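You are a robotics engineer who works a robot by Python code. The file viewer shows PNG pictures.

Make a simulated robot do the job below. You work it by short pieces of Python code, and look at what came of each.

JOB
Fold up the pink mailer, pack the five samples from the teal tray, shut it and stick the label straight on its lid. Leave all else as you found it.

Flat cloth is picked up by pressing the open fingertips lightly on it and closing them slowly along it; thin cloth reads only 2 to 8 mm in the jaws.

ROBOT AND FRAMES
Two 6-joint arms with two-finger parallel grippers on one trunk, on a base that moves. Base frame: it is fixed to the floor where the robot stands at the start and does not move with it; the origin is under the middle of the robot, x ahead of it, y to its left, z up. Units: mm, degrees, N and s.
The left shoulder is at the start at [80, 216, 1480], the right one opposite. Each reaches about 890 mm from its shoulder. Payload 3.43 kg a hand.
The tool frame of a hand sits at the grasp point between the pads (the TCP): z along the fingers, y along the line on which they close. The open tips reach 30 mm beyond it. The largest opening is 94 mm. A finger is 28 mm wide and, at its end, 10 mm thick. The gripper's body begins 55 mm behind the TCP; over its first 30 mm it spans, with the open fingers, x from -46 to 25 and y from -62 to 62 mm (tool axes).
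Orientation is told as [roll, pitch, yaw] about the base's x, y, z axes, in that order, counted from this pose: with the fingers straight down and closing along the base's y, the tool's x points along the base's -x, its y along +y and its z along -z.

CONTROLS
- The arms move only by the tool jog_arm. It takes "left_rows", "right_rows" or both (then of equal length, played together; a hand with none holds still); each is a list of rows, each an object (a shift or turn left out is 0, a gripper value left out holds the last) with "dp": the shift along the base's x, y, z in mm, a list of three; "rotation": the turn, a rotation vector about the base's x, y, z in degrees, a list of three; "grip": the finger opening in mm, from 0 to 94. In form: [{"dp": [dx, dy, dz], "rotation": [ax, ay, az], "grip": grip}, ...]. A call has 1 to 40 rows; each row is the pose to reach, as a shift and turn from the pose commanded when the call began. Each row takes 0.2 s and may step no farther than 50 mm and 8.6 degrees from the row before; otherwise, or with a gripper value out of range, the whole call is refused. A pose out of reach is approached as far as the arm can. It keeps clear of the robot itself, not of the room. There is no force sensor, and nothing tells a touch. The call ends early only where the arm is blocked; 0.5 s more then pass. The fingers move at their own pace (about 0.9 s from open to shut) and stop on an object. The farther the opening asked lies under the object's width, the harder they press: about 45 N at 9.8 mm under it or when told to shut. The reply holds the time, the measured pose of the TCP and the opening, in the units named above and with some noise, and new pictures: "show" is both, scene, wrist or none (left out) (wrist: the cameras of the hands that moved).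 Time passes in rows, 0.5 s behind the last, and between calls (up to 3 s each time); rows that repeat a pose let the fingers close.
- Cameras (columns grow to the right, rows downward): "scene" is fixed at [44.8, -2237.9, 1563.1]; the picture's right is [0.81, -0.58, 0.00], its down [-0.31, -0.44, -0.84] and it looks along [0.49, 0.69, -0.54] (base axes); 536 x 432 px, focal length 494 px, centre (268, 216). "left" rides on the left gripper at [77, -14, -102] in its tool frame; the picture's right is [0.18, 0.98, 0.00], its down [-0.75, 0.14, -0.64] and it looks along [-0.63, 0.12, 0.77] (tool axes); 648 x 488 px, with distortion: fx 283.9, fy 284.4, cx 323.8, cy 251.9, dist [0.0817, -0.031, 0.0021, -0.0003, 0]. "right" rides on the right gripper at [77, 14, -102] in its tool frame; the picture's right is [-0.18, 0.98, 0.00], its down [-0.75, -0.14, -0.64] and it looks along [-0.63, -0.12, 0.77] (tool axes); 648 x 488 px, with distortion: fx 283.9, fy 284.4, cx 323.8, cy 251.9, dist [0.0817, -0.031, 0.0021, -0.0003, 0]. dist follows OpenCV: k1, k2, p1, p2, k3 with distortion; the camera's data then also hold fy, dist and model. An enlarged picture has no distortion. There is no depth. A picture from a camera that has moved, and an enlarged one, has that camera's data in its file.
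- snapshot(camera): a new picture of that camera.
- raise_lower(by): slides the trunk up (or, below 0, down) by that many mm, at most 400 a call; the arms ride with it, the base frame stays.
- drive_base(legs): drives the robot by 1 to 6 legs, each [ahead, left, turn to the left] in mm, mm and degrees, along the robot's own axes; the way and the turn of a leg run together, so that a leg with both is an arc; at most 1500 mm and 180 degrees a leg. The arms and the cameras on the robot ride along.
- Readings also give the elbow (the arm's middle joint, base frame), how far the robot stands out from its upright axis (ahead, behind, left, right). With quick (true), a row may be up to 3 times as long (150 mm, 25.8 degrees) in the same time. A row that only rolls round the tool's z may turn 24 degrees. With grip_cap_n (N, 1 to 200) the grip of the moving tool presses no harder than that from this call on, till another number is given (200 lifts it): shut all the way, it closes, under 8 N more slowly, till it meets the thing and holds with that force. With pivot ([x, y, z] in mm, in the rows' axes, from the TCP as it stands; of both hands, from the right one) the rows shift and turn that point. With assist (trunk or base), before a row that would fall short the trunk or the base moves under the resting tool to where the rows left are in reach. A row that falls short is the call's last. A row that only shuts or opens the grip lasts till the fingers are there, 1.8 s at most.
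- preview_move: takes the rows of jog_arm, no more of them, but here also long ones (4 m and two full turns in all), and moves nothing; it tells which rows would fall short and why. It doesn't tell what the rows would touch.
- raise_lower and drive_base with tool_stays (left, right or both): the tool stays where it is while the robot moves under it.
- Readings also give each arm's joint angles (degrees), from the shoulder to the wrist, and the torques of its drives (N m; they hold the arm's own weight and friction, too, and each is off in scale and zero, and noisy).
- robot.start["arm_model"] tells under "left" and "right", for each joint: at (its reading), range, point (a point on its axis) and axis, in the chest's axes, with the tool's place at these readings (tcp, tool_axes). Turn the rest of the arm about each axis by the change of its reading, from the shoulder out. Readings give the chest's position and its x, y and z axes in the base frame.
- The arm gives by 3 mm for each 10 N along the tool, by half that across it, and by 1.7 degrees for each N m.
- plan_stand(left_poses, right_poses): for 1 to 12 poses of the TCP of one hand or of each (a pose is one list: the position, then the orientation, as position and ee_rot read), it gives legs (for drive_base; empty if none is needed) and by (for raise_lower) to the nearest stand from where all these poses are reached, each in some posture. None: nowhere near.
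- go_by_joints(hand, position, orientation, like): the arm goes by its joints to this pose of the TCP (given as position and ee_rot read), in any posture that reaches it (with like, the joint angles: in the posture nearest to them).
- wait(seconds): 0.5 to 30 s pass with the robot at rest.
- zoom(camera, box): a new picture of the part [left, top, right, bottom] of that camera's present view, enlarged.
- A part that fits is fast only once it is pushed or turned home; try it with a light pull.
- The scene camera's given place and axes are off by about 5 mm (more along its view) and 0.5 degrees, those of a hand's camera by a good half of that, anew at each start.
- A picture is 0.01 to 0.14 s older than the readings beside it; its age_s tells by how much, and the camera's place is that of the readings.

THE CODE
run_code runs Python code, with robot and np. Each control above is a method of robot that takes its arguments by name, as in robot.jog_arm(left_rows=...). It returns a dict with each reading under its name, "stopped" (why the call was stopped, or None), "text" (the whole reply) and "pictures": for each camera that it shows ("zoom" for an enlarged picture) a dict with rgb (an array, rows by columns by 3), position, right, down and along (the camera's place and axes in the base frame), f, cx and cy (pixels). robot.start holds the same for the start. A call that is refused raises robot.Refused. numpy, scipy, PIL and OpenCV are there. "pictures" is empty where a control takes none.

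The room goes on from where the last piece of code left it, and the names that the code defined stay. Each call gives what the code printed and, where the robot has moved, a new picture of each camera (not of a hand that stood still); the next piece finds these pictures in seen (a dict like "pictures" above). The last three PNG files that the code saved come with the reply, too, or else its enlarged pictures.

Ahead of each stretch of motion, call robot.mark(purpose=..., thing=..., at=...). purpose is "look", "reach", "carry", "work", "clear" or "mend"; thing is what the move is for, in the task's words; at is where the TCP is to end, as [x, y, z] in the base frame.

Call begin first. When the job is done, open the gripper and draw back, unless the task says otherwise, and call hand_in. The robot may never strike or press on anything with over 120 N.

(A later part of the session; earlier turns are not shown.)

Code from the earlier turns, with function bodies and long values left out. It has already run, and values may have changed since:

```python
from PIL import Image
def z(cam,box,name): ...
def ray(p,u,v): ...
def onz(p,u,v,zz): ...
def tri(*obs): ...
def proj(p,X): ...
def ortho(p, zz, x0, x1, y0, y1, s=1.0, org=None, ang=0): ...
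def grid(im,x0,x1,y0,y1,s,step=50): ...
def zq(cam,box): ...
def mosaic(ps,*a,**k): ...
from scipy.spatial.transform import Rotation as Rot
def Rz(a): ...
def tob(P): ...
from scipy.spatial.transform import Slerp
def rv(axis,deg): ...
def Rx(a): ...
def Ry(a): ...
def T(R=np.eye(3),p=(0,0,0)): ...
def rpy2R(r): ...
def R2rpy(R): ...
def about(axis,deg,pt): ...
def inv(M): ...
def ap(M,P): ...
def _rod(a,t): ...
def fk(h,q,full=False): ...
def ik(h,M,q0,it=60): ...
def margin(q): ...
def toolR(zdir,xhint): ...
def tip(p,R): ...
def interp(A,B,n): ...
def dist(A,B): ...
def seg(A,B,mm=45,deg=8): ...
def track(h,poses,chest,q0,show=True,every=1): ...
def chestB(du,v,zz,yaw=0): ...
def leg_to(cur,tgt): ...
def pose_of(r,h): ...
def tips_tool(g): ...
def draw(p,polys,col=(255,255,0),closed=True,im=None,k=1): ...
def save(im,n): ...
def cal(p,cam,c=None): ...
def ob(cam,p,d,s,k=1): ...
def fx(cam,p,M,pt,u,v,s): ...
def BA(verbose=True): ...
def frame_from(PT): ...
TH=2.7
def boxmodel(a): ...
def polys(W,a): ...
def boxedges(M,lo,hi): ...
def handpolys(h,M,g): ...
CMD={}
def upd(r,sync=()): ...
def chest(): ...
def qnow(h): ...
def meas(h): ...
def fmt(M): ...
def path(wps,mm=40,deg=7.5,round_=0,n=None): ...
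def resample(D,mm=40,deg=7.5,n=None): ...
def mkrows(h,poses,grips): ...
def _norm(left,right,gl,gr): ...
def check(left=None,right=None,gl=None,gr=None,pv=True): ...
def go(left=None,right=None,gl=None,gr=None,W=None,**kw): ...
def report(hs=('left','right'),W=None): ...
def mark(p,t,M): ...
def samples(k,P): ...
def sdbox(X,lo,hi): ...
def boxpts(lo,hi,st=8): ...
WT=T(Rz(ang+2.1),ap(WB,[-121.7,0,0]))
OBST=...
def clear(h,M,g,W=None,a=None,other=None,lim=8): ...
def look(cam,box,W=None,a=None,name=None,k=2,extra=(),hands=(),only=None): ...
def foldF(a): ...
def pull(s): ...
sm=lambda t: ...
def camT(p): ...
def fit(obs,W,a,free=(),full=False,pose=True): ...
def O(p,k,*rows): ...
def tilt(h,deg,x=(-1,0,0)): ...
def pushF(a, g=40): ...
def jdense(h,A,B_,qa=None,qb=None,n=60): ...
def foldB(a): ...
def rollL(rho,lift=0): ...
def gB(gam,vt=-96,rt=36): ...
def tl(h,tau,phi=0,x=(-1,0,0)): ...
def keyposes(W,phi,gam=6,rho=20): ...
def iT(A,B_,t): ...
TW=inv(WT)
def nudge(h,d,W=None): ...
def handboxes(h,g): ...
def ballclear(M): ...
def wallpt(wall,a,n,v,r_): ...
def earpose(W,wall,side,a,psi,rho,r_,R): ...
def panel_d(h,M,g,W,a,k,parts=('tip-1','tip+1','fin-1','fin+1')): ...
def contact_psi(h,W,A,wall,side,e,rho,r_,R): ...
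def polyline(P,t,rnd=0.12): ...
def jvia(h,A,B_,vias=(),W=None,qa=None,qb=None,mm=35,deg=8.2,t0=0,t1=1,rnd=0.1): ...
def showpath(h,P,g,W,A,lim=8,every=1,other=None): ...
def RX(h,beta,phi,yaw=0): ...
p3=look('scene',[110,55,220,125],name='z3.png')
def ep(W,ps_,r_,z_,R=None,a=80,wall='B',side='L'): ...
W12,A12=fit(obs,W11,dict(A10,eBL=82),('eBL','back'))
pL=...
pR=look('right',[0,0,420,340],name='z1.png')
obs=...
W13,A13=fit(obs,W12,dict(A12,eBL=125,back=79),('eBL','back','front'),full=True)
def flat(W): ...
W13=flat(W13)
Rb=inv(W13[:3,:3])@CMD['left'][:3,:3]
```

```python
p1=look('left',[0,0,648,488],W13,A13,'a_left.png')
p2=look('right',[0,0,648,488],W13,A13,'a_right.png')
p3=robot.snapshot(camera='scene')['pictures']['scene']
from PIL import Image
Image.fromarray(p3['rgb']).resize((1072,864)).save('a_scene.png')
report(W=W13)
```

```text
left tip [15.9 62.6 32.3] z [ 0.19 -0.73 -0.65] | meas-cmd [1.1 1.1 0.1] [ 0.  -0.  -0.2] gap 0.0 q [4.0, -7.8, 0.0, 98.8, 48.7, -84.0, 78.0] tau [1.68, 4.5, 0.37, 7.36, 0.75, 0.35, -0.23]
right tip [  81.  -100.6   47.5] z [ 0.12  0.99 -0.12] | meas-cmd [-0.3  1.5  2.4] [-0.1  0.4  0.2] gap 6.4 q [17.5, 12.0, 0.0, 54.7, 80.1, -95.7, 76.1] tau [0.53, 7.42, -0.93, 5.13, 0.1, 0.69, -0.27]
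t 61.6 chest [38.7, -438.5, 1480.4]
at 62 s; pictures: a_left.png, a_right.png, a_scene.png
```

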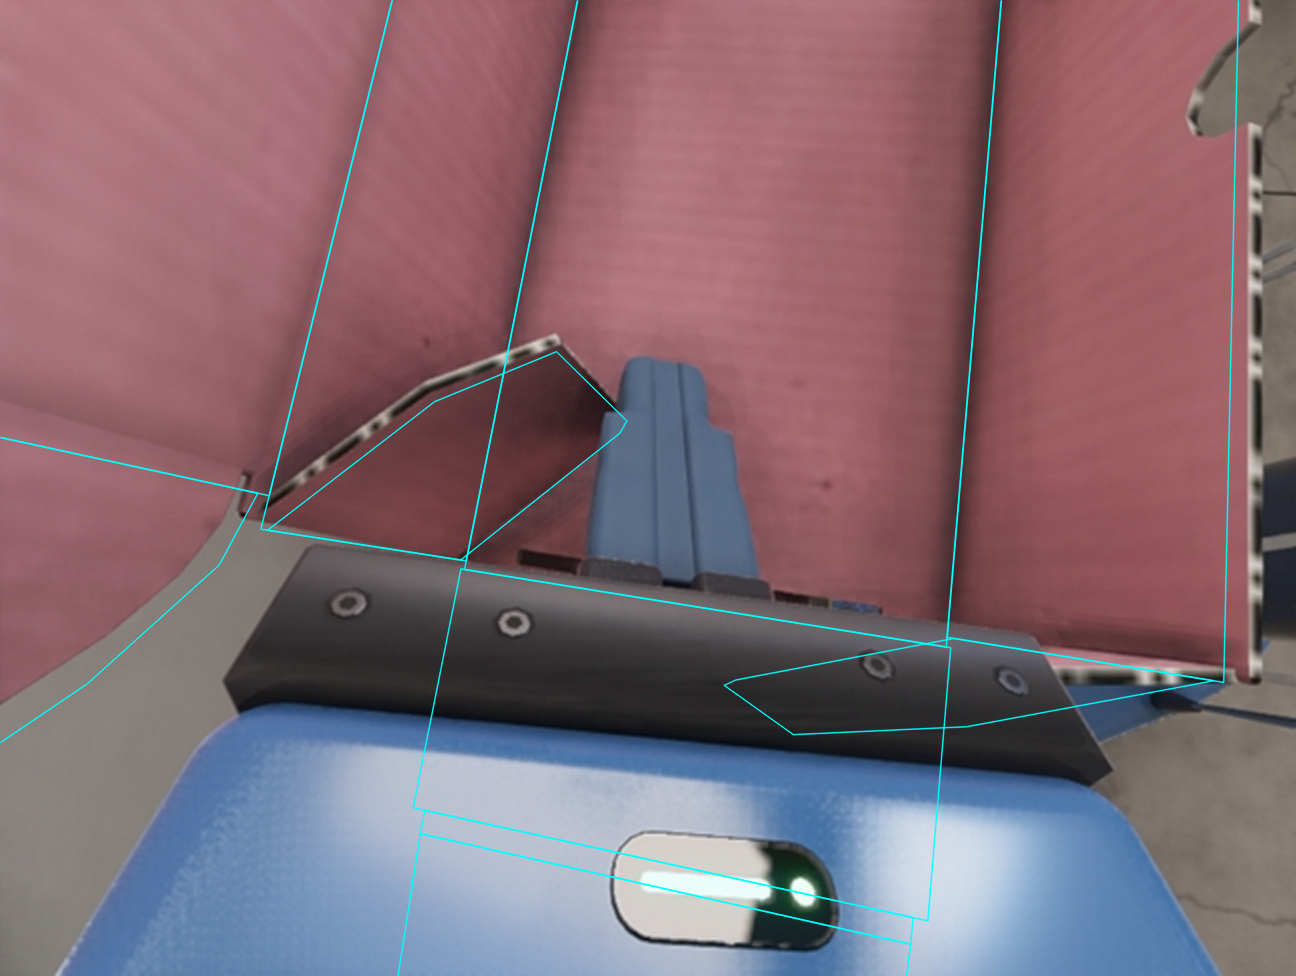

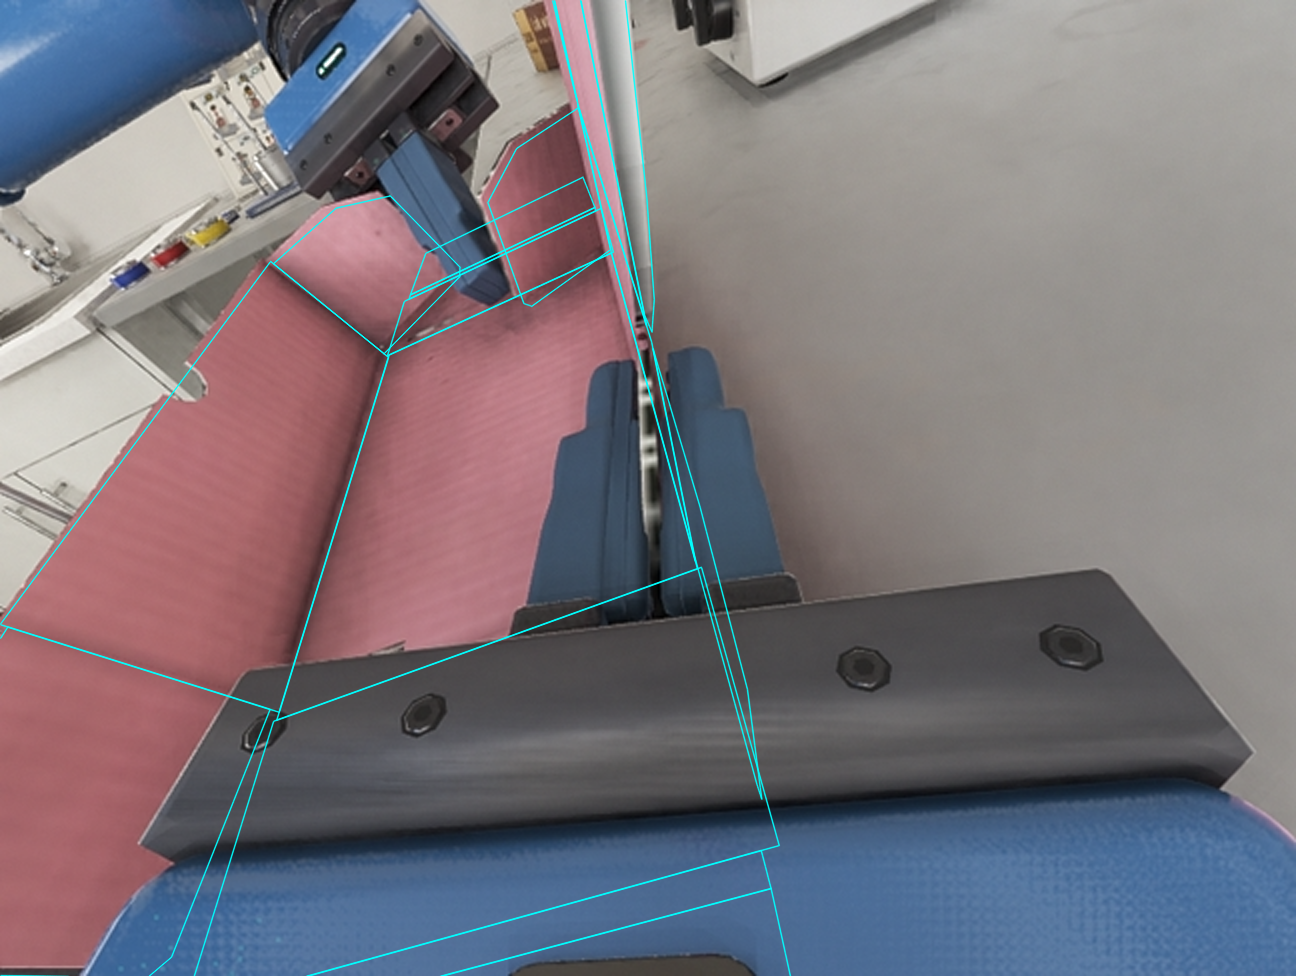

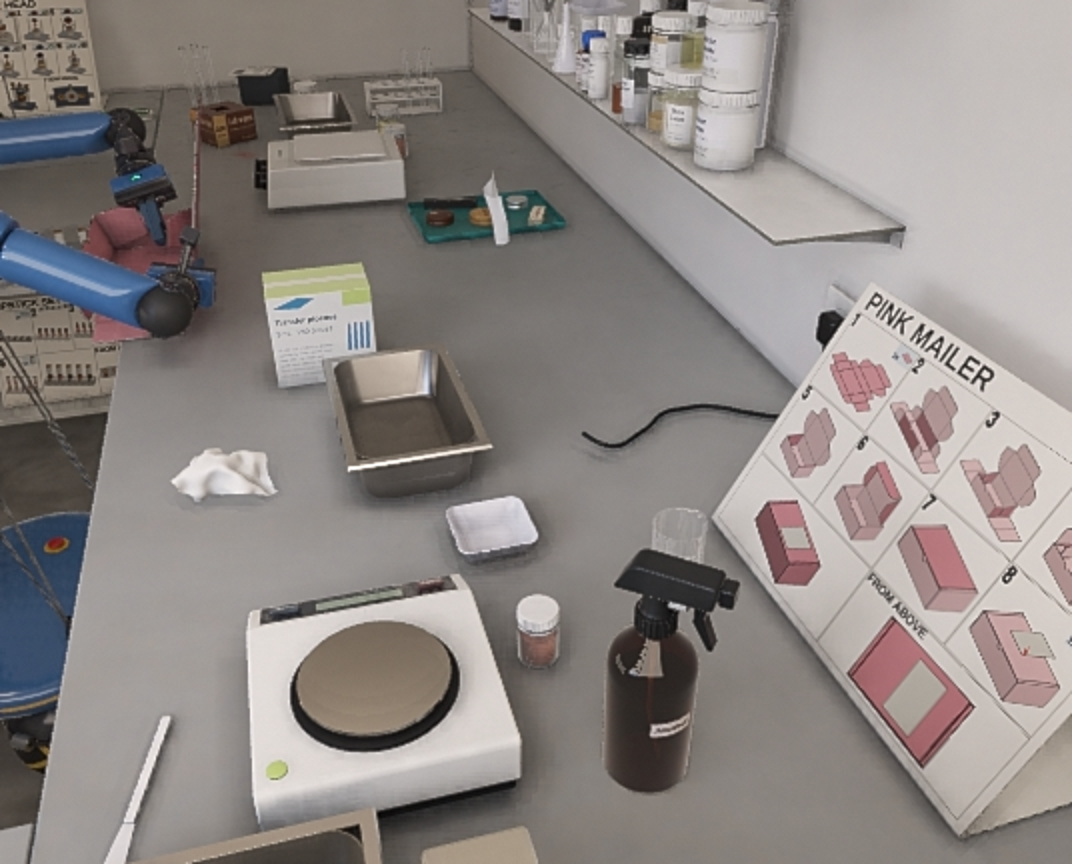

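```python
OBST['bench']=([0,-2000,-60],[800,2000,0])
W=W13; A=dict(A13)
ML=inv(W)@CMD['left']; MR=inv(W)@CMD['right']
print(np.round(ML,2)); print(np.round(MR,2))
# ear angle at which the hand just touches, for shifts of the left hand
def ear_at(M,A,k='eBL',lo=100,hi=175):
    for e in np.arange(hi,lo,-0.5):
        if panel_d('left',M,0,W,dict(A,**{k:e}),k)<0: return e
print('now',ear_at(meas('left'),A))
for d in [(10,-8,0),(13,-10,0),(15,-8,0),(16,-12,0),(18,-10,0),(20,-10,0)]:
    M=W@T(p=d)@inv(W)@meas('left'); e=ear_at(M,A)
    print(d,e,clear('left',M,0,W,dict(A,eBL=e or 140),lim=15))
ax=[np.cos(np.radians(80)),0,np.sin(np.radians(80))]
def Rnew(t,yaw=10,roll=2): return W@about([-1,0,0],roll*t,[0,-110,0])@about(ax,yaw*t,[80,-110.3,47])@MR
PR=[Rnew(t) for t in (.25,.5,.75,1)]
check(right=PR)
print(np.round(inv(W)@PR[-1],2))
print(clear('right',PR[-1],6.4,W,A,lim=8))
```

```text
[[-0.15 -0.97  0.19  9.11]
 [-0.68 -0.04 -0.73 83.44]
 [ 0.72 -0.24 -0.65 51.84]
 [ 0.    0.    0.    1.  ]]
[[   0.19    0.98    0.12   77.9 ]
 [   0.09   -0.14    0.99 -131.72]
 [   0.98   -0.17   -0.12   48.59]
 [   0.      0.      0.      1.  ]]
now 132.0
(10, -8, 0) 143.5 {'rail/eFL': -8.2, 'side/eFL': 12.9, 'tip-1/eBL': -0.1, 'fin-1/eBL': 7.2, 'tip+1/eBL': 7.8, 'rail/dL': 13.1}
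(13, -10, 0) 146.5 {'rail/eFL': -9.5, 'side/eFL': 12.4, 'tip-1/eBL': -0.2, 'fin-1/eBL': 7.2, 'tip+1/eBL': 7.7, 'rail/dL': 9.8}
(15, -8, 0) 147.5 {'rail/eFL': -8.2, 'tip-1/eBL': -0.2, 'fin-1/eBL': 7.8, 'tip+1/eBL': 7.8, 'rail/dL': 8.1}
(16, -12, 0) 149.5 {'rail/eFL': -10.9, 'side/eFL': 12.9, 'tip-1/eBL': -0.4, 'fin-1/eBL': 7.1, 'tip+1/eBL': 7.7, 'rail/dL': 6.5}
(18, -10, 0) 150.5 {'rail/lid': 15.0, 'rail/eFL': -9.8, 'tip-1/eBL': -0.4, 'fin-1/eBL': 7.6, 'tip+1/eBL': 7.8, 'rail/dL': 4.9}
(20, -10, 0) 152.0 {'rail/lid': 13.2, 'rail/eFL': -9.7, 'tip-1/eBL': -0.4, 'fin-1/eBL': 7.5, 'tip+1/eBL': 7.8, 'rail/dL': 2.9}
right 4 rows; margin 13 maxstep [0. 2. 4. 1. 2. 2.] err 0.0 end [  16.   21.   40.   75. -102.   69.]
every row is in reach
[[   0.17    0.98   -0.05   81.6 ]
 [   0.13    0.03    0.99 -130.11]
 [   0.98   -0.18   -0.12   48.67]
 [   0.      0.      0.      1.  ]]
{'tip-1/back': 1.0, 'tip+1/back': 2.3, 'tip-1/eBR': 0.7, 'fin-1/eBR': -0.9, 'tip+1/eBR': 2.5, 'fin+1/eBR': 2.9, 'rail/eBR': 6.5, 'side/bench': 6.8}
at 62 s; pictures: scene
```

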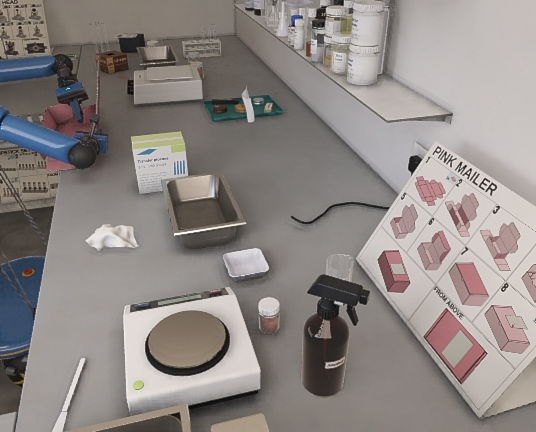

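```python
PL=[W@T(p=np.array([16,-8,2])*t)@inv(W)@CMD['left'] for t in (.25,.5,.75,1)]
mark('work','left back ear of the pink mailer',PL[-1])
r=go(left=PL,right=PR,W=W)
A['eBL']=148
p1=look('left',[0,0,648,488],W,A,'a_left.png')
p2=look('right',[0,0,648,488],W,A,'a_right.png')
```

```text
left tip [32.5 53.4 34.5] z [ 0.19 -0.73 -0.65] | meas-cmd [ 1.8 -0.1  0.3] [ 0.  -0.  -0.3] gap 0.0 q [2.3, -5.4, 0.0, 96.8, 48.5, -83.0, 79.3] tau [1.96, 5.84, 0.27, 7.93, 0.73, 0.54, -0.22]
right tip [ 78.3 -99.8  47.7] z [-0.05  0.99 -0.11] | meas-cmd [-1.9  0.5  2.2] [ 0.8  0.4 -0.3] gap 6.4 q [16.1, 20.5, 0.0, 41.5, 76.2, -102.1, 70.1] tau [0.88, 9.78, -0.9, 4.35, -0.62, 0.86, -0.34]
t 62.8 chest [38.6, -438.9, 1480.4]
at 63 s; pictures: scene, right, left, a_left.png, a_right.png
```

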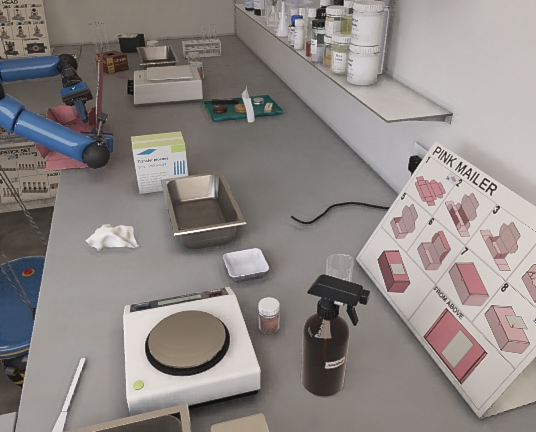

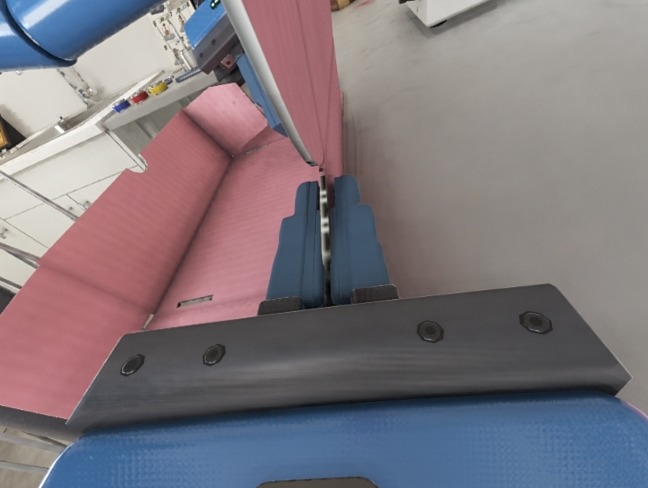

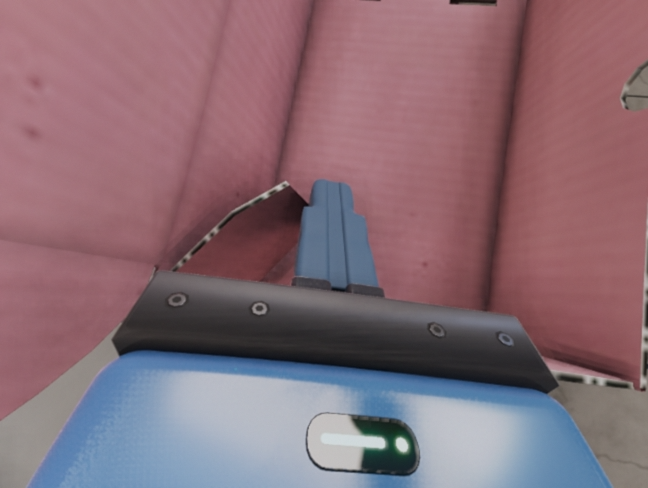

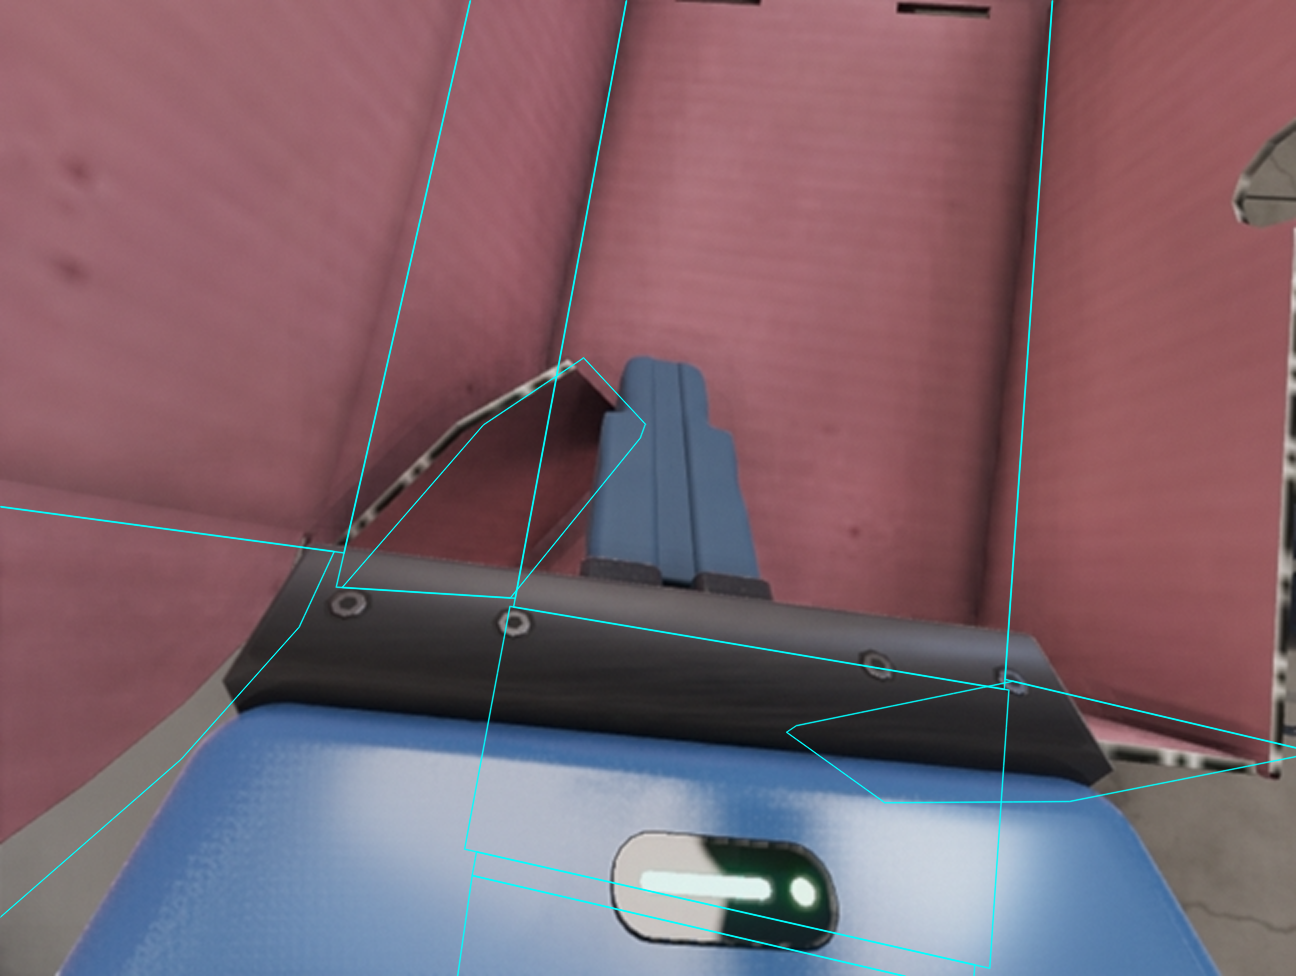

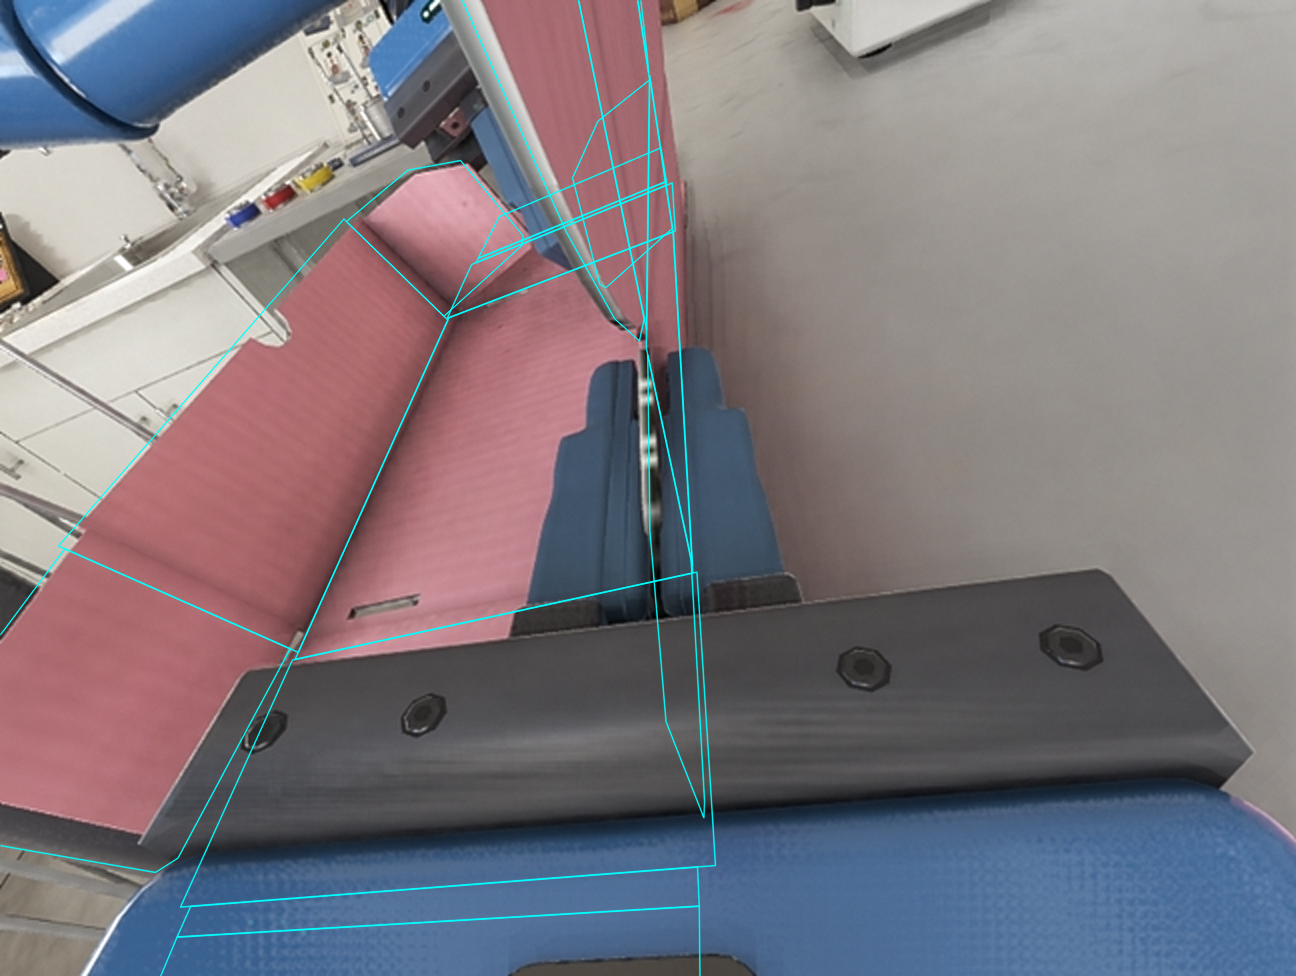

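```python
obs=O(p1,2,(897,7,'floor',(-23,-106.3)),(990,12,'floor',(-52.5,-106.3)),(760,1,'floor',(23,-106.3)),(1275,775,'front',(-142.5,110.3,TH/2)),(570,363,'eBL',(125,177,TH/2)),(458,427,'eBL',(138,153,TH/2)),(305,545,'back',(142.5,110.3,TH/2)))
obs+=O(p2,2,(455,318,'floor',(-70,109)),(355,218,'front',(-142.5,110.3)),(348,612,'floor',(-52.5,-106.3)),(418,600,'floor',(-23,-106.3)),(462,165,'eFL',(-125,177,TH/2)),(413,170,'eFL',(-138,153,TH/2)))
W14,A14=fit(obs,W,A,free=('front','back','eBL','eFL'))
W14f,A14f=fit(obs,W,A,free=('front','back','eBL','eFL'),full=True)
print(np.round(TW@W14,3))
p1=look('left',[0,0,648,488],W14,A14,'a_left.png')
p2=look('right',[0,0,648,488],W14,A14,'a_right.png')
```

```text
shift [ 3.97  0.91 -1.86 -0.   -0.   -0.  ] {'front': np.float64(74.6), 'back': np.float64(78.7), 'eBL': np.float64(143.6), 'eFL': np.float64(92.6)} res mm [1.  1.  1.5 2.6 0.4 0.5 6.1 5.3 4.3 4.4 3.3 0.7 1.1]
shift [ 3.82  0.74 -1.92 -0.22  0.02 -0.96] {'front': np.float64(73.7), 'back': np.float64(78.0), 'eBL': np.float64(143.6), 'eFL': np.float64(90.0)} res mm [0.7 0.4 1.2 2.2 0.8 0.2 6.1 5.  2.4 4.9 3.8 1.  1.5]
[[ 1.    0.05  0.   35.65]
 [-0.05  1.    0.   29.24]
 [ 0.    0.    1.    0.  ]
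 [ 0.    0.    0.    1.  ]]
at 63 s; pictures: a_left.png, a_right.png
```

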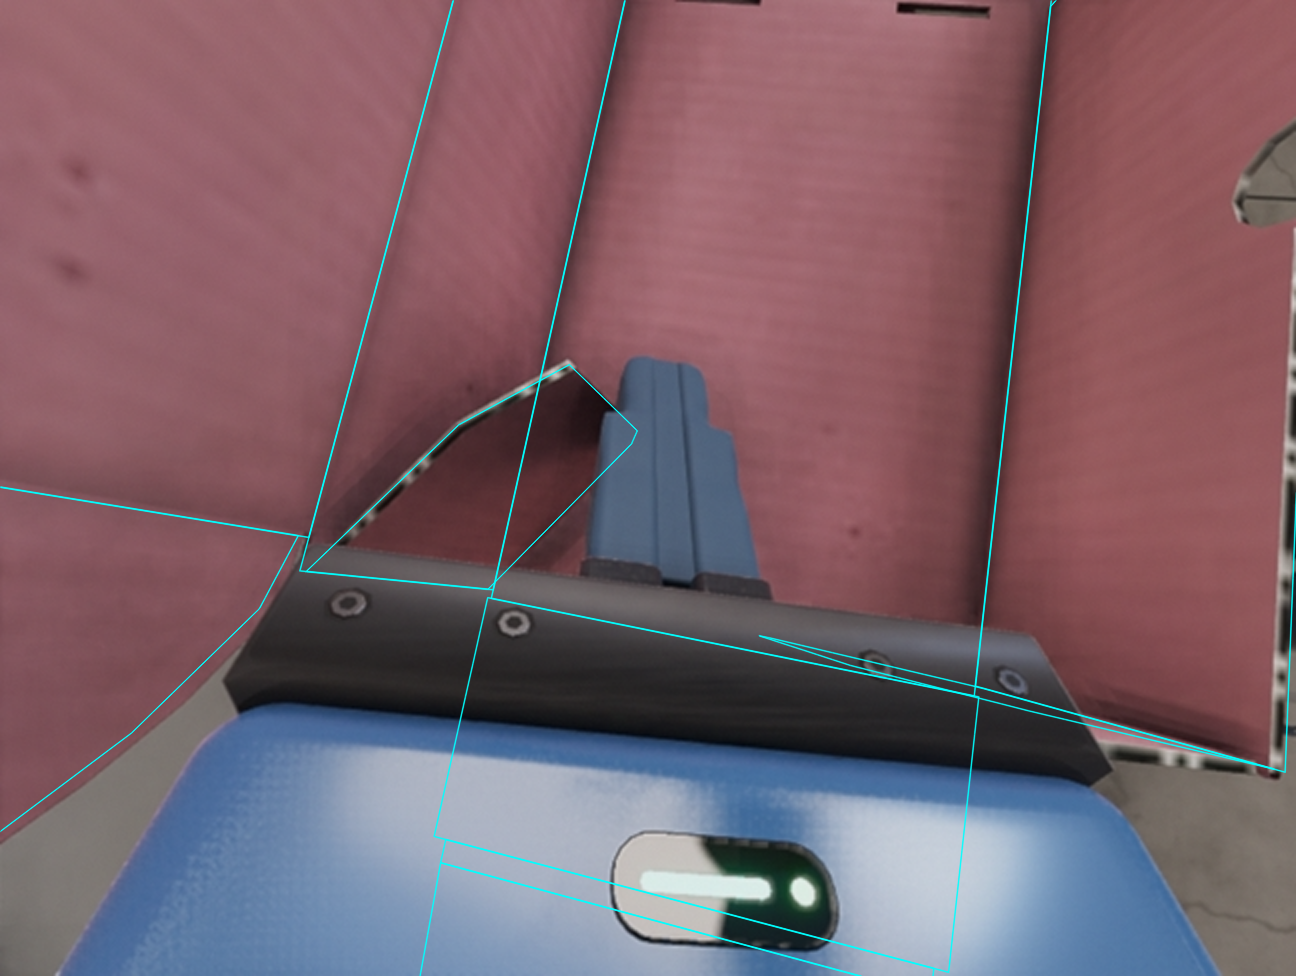

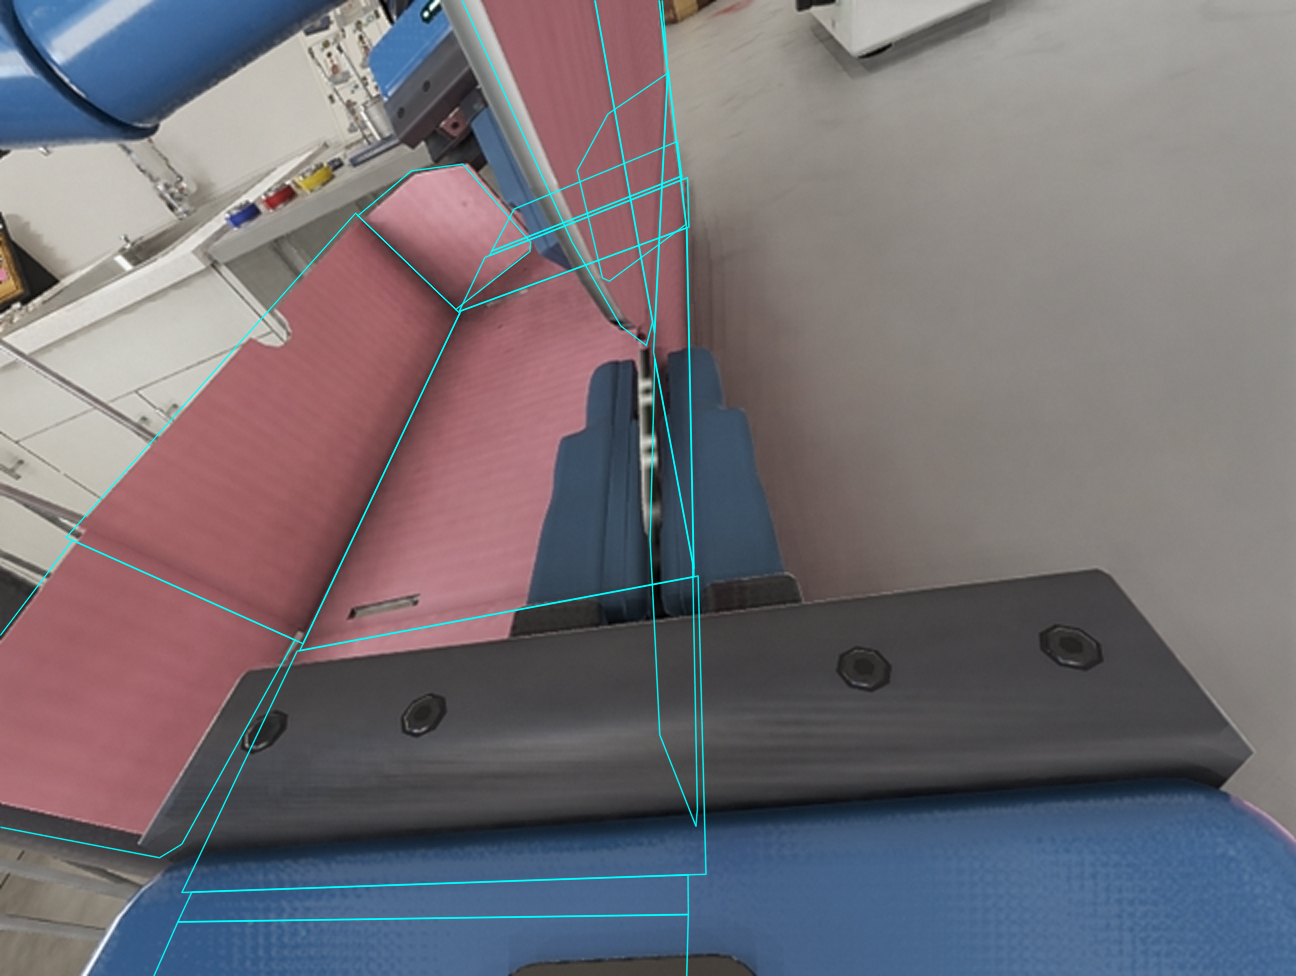

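```python
Wn=W14@T(p=[-12,0,0]); An=dict(A14,front=75,back=79,eFL=72,eBL=74)
print('overhang of corner',ap(TW@Wn,[-66,259.3,0]))
R0=RX('left',35,0,35)
print(np.round(R0,2))
corner=np.array([-66,259.3,0.])
tipF=corner+R0[:,2]*20-R0[:,0]*(14+6)
print(tipF)
MF=Wn@tip(tipF,R0); MB=Wn@tip(tipF-R0[:,2]*48-R0[:,0]*3,R0)
print(clear('left',MF,0,Wn,An,lim=20))
M0=CMD['left']; Rc=(inv(Wn)@M0)[:3,:3]
def Rmix(Ra,Rb,t): return Slerp([0,1],Rot.from_matrix([Ra,Rb]))(t).as_matrix()
wps=[M0,Wn@tip([18,82,72],Rc),Wn@tip([-8,150,108],Rmix(Rc,R0,.3)),Wn@tip([-66,250,66],Rmix(Rc,R0,.85)),MB,MF]
PL=path(wps,mm=36,deg=7.5,round_=16)
showpath('left',PL,0,Wn,An,lim=12)
PR=[W14@T(p=[-12*t,0,0])@inv(W14)@CMD['right'] for t in (0,0,0,.25,.5,.75,1)]
check(left=PL,right=PR)
```

```text
overhang of corner [-29.75 292.     0.  ]
[[ 0.33 -0.82  0.47]
 [-0.47 -0.57 -0.67]
 [ 0.82  0.   -0.57]]
[-63.18 255.28 -27.85]
{'tip-1/iL': 5.8, 'fin-1/iL': 5.9, 'tip+1/iL': 5.8, 'fin+1/iL': 5.9, 'tip-1/bench': 14.4, 'fin-1/bench': 18.9, 'rail/bench': 18.4}
0 [24. 73. 60.] {}
1 [12. 97. 80.] {}
2 [  1. 126.  95.] {}
3 [-11. 155. 105.] {}
4 [-27. 183.  94.] {}
5 [-43. 210.  83.] {}
6 [-59. 238.  71.] {}
7 [-71. 260.  49.] {}
8 [-80. 276.  20.] {}
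9 [-80. 279. -10.] {}
10 [-63. 255. -28.] {'tip-1/iL': 5.8, 'fin-1/iL': 5.9, 'tip+1/iL': 5.8, 'fin+1/iL': 5.9}
left 11 rows; margin 6 maxstep [7. 2. 7. 2. 6. 5.] err 0.0 end [ 51. -10.  87.  51. -97.  67.]
right 11 rows; margin 12 maxstep [0. 1. 1. 1. 0. 1.] err 0.0 end [  16.   18.   45.   76. -103.   71.]
every row is in reach
at 63 s; pictures: scene
```

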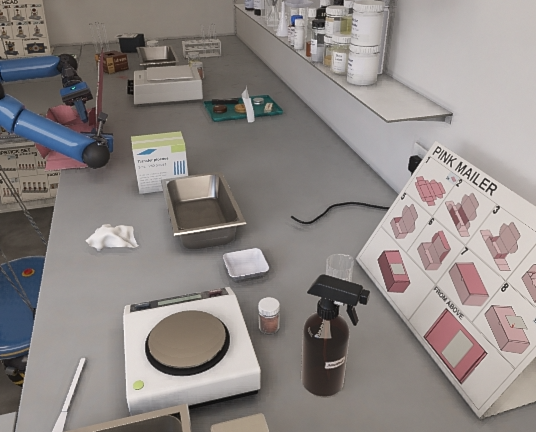

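```python
PL=path(wps[:-1],mm=36,deg=7.5,round_=16)
mark('reach','left side wall of the pink mailer',MF)
r=go(left=PL,right=PR,W=Wn)
p1=look('left',[0,0,648,488],Wn,An,'a_left.png')
p2=look('right',[0,0,648,488],Wn,An,'a_right.png')
```

```text
left tip [-80.4 315.5  -5.2] z [ 0.67  0.22 -0.71] | meas-cmd [ 0.4 -0.1  1.7] [-59.5  30.8 113.3] gap 0.0 q [59.1, -9.1, 0.0, 90.2, 49.7, -106.7, 66.1] tau [1.52, 3.85, -0.27, 6.77, 0.64, 0.01, -0.23]
right tip [  59.1 -112.9   39.1] z [-0.78  0.47 -0.41] | meas-cmd [0.7 1.4 2.6] [  49.5 -103.3   65.2] gap 6.4 q [16.5, 17.5, 0.0, 46.3, 76.4, -102.6, 71.4] tau [0.44, 7.48, -0.99, 3.88, -0.64, 0.01, -0.08]
t 65.4 chest [39.7, -440.0, 1480.1]
at 65 s; pictures: scene, right, left, a_left.png, a_right.png
```

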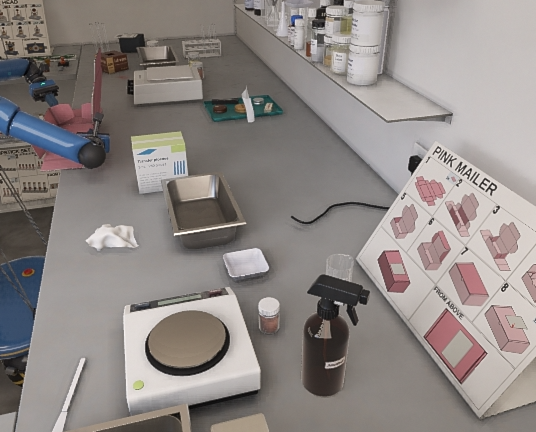

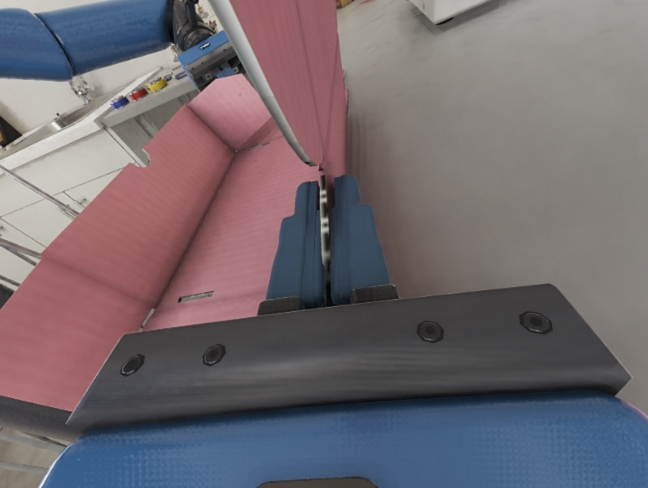

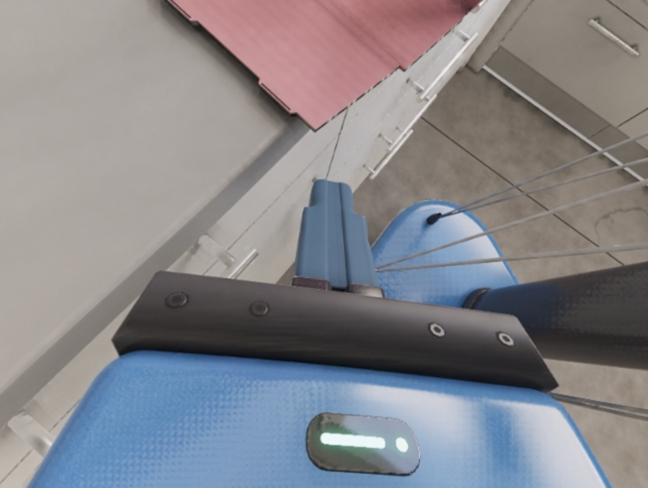

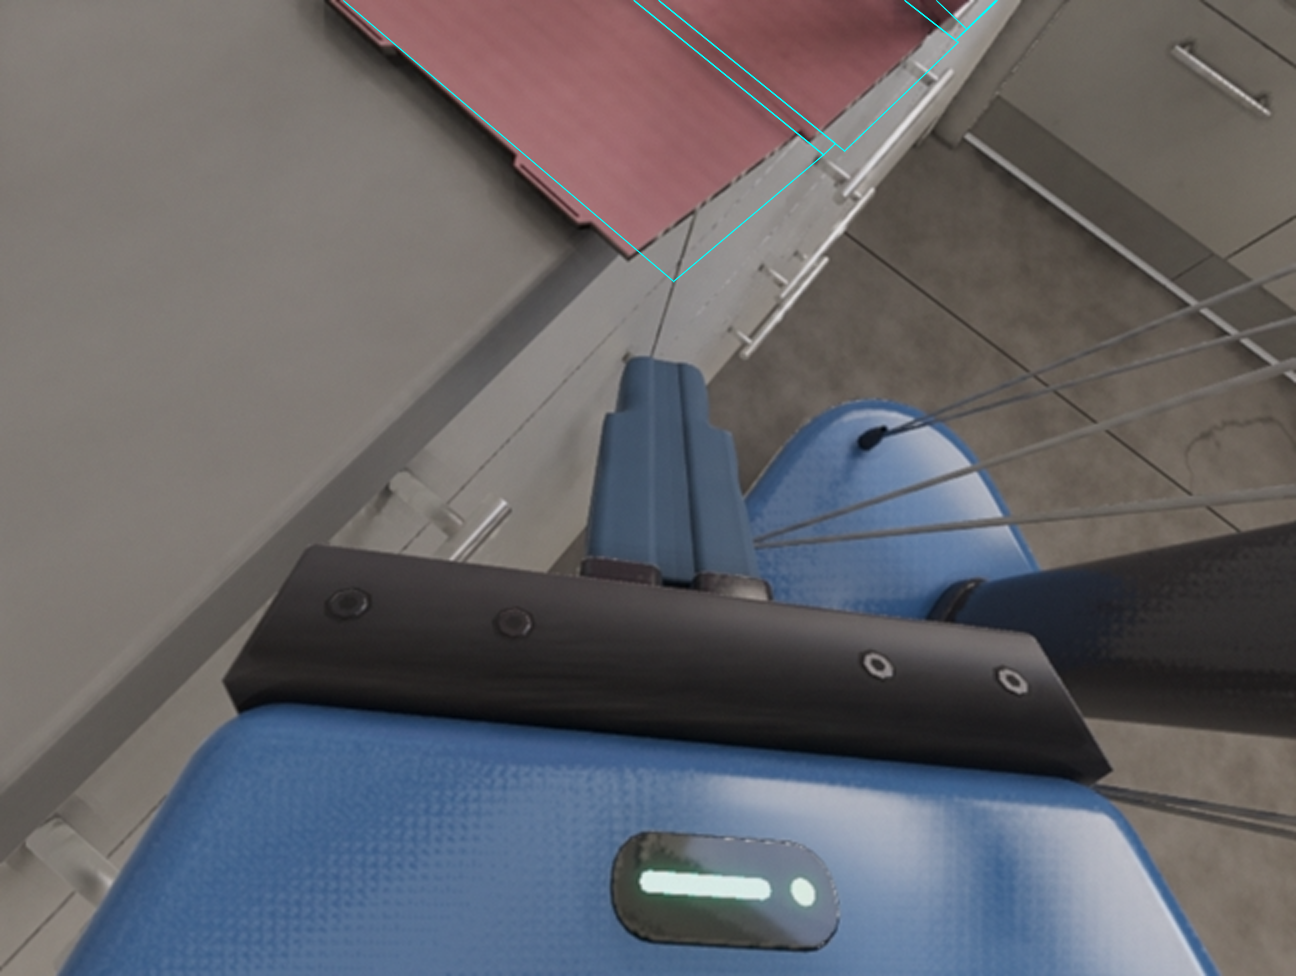

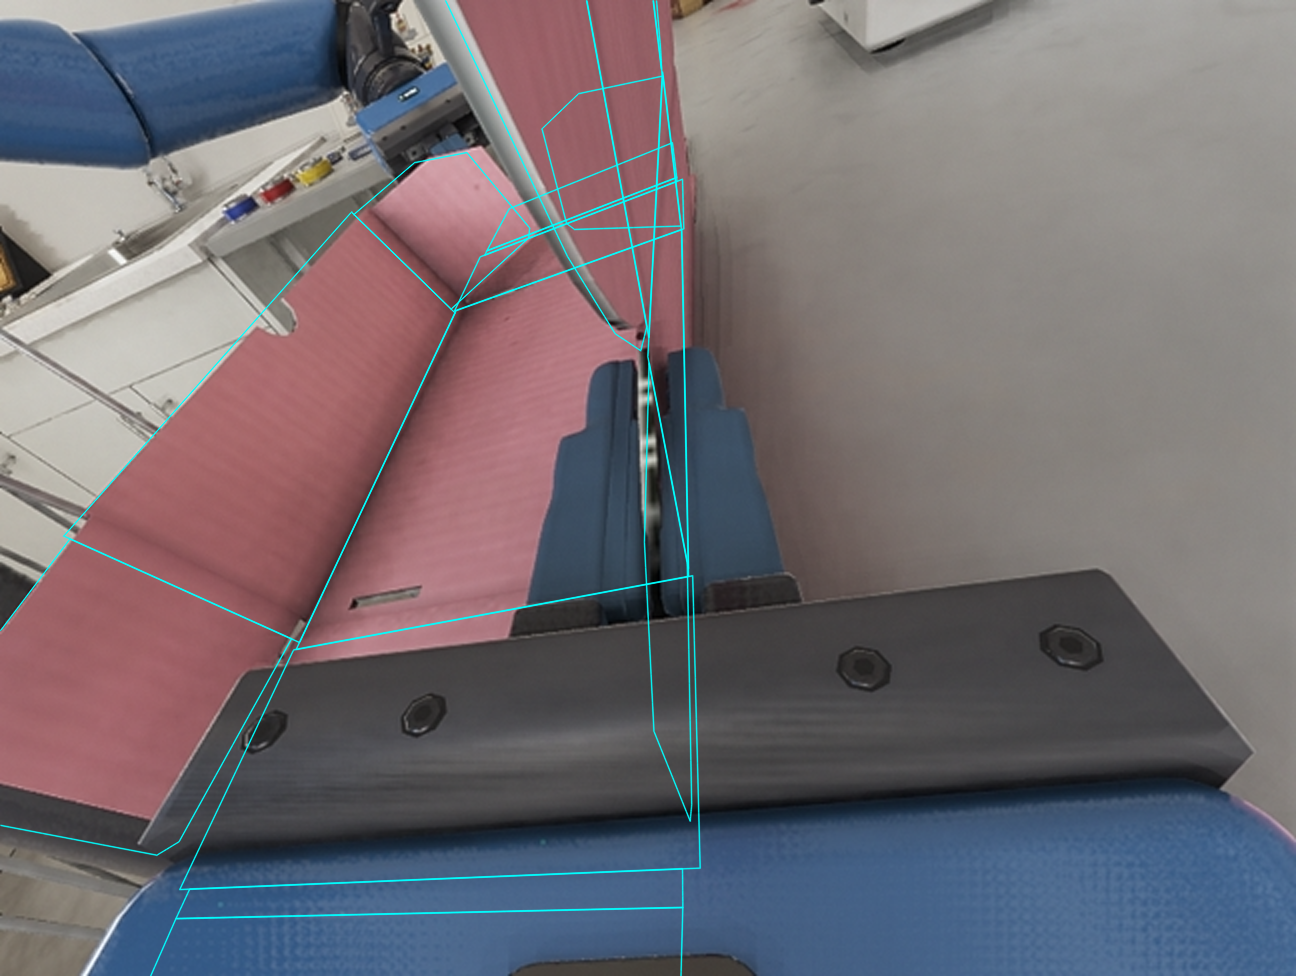

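```python
import types,dis
used=set()
def names(co):
    s={i.argval for i in dis.get_instructions(co) if i.opname in('LOAD_GLOBAL','LOAD_NAME')}
    for c_ in co.co_consts:
        if isinstance(c_,types.CodeType): s|=names(c_)
    return s
for nme,f in list(globals().items()):
    if isinstance(f,types.FunctionType) and f.__globals__ is globals():
        for x in names(f.__code__):
            if x in globals() and not isinstance(globals()[x],(types.FunctionType,types.ModuleType,type)): used.add((x,nme))
from collections import defaultdict
dd=defaultdict(list)
for x,nme in used: dd[x].append(nme)
print(dict(dd))
RLIFT=R0.copy(); R0=np.diag([-1.,1,-1])
report(W=Wn)
```

```text
{'_AX': ['fk'], 'TH': ['wallpt', 'panel_d', 'pushF', 'foldB', 'gB', 'clear', 'foldF', 'boxmodel', 'fit', 'samples'], 'WT': ['jvia', 'f', 'clear', 'flat', 'ballclear'], 'CMD': ['mkrows', 'nudge', '_norm', 'upd', 'go', 'report'], 'FIX': ['BA', 'fx'], 'R0': ['R2rpy', 'rpy2R'], 'robot': ['zq', 'check', 'go', 'z', 'mark'], 'ST': ['look', 'chest', 'meas', 'qnow', 'upd', 'report'], 'OBST': ['ballclear', 'f', 'clear'], 'org': ['tob'], 'RL': ['pushF'], 'OBS': ['ob', 'BA'], 'RBw': ['ep'], '_SP': ['samples'], 'CAL': ['cal', 'BA'], 'GR': ['go'], 'MR': ['Rnew'], 'W2': ['pushF'], 'W': ['ear_at', 'Rnew'], 'ang': ['tob'], 'AM': ['fk'], 'ax': ['Rnew'], 'LIM': ['margin'], 'Rg': ['keyposes'], 'TW': ['flat'], 'W4': ['nudge'], '_PT': ['fk'], 'JI': ['qnow'], '_AT': ['fk'], 'WB': ['report']}
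left tip [-86.2 288.7  -1. ] z [ 0.47 -0.67 -0.57] | meas-cmd [ 0.4 -0.1  1.7] [-0.2 -0.3 -0. ] gap 0.0 q [59.1, -9.1, 0.0, 90.2, 49.7, -106.7, 66.1] tau [1.52, 3.85, -0.27, 6.77, 0.64, 0.01, -0.23]
right tip [ 80.3 -97.3  48. ] z [-0.08  0.99 -0.11] | meas-cmd [0.7 1.4 2.6] [ 0.6 -0.2 -0.5] gap 6.4 q [16.5, 17.5, 0.0, 46.3, 76.4, -102.6, 71.4] tau [0.44, 7.48, -0.99, 3.88, -0.64, 0.01, -0.08]
t 65.4 chest [39.7, -440.0, 1480.1]
at 65 s; pictures: none, as the robot has not moved
```

```python
obs=O(p1,2,(630,256,'iL',(-66,259.3)),(808,137,'oL',(-72.7,184)),(515,164,'iL',(-24,262.5)),(578,224,'iL',(-51,262.5)),(385,50,'iL',(24,262.5)))
obs+=O(p2,2,(465,308,'floor',(-70,109)),(362,208,'front',(-142.5,110.3)),(351,603,'floor',(-52.5,-106.3)),(421,591,'floor',(-23,-106.3)),(483,148,'eFL',(-125,177,TH/2)),(425,155,'eFL',(-138,153,TH/2)),(85,518,'front',(-142.5,-110.3)))
W15,A15=fit(obs,Wn,An,free=('front','eFL','iL'))
print(np.round(TW@W15,3)); print('corner in bench frame',ap(TW@W15,[-66,259.3,0]))
edge=[ap(WT,np.array([[0,v,0] for v in (200,250,300,350,400,450)],float))]
p1=look('left',[162,0,486,244],W15,A15,'a_left.png',extra=edge,hands=('left',))
ps=look('scene',[20,40,140,180],W15,A15,'a_scene.png',k=2)
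```

```text
shift [ 3.93  4.04 -1.53 -0.    0.    0.  ] {'front': np.float64(74.2), 'eFL': np.float64(78.2), 'iL': np.float64(2.5)} res mm [0.8 2.3 1.6 1.8 0.3 3.8 4.8 2.1 1.7 3.4 0.7 1.2]
[[ 1.    0.07  0.   27.79]
 [-0.07  1.    0.   33.66]
 [ 0.    0.    1.    0.  ]
 [ 0.    0.    0.    1.  ]]
corner in bench frame [-18.6  297.18   0.  ]
at 65 s; pictures: a_left.png, a_scene.png
```

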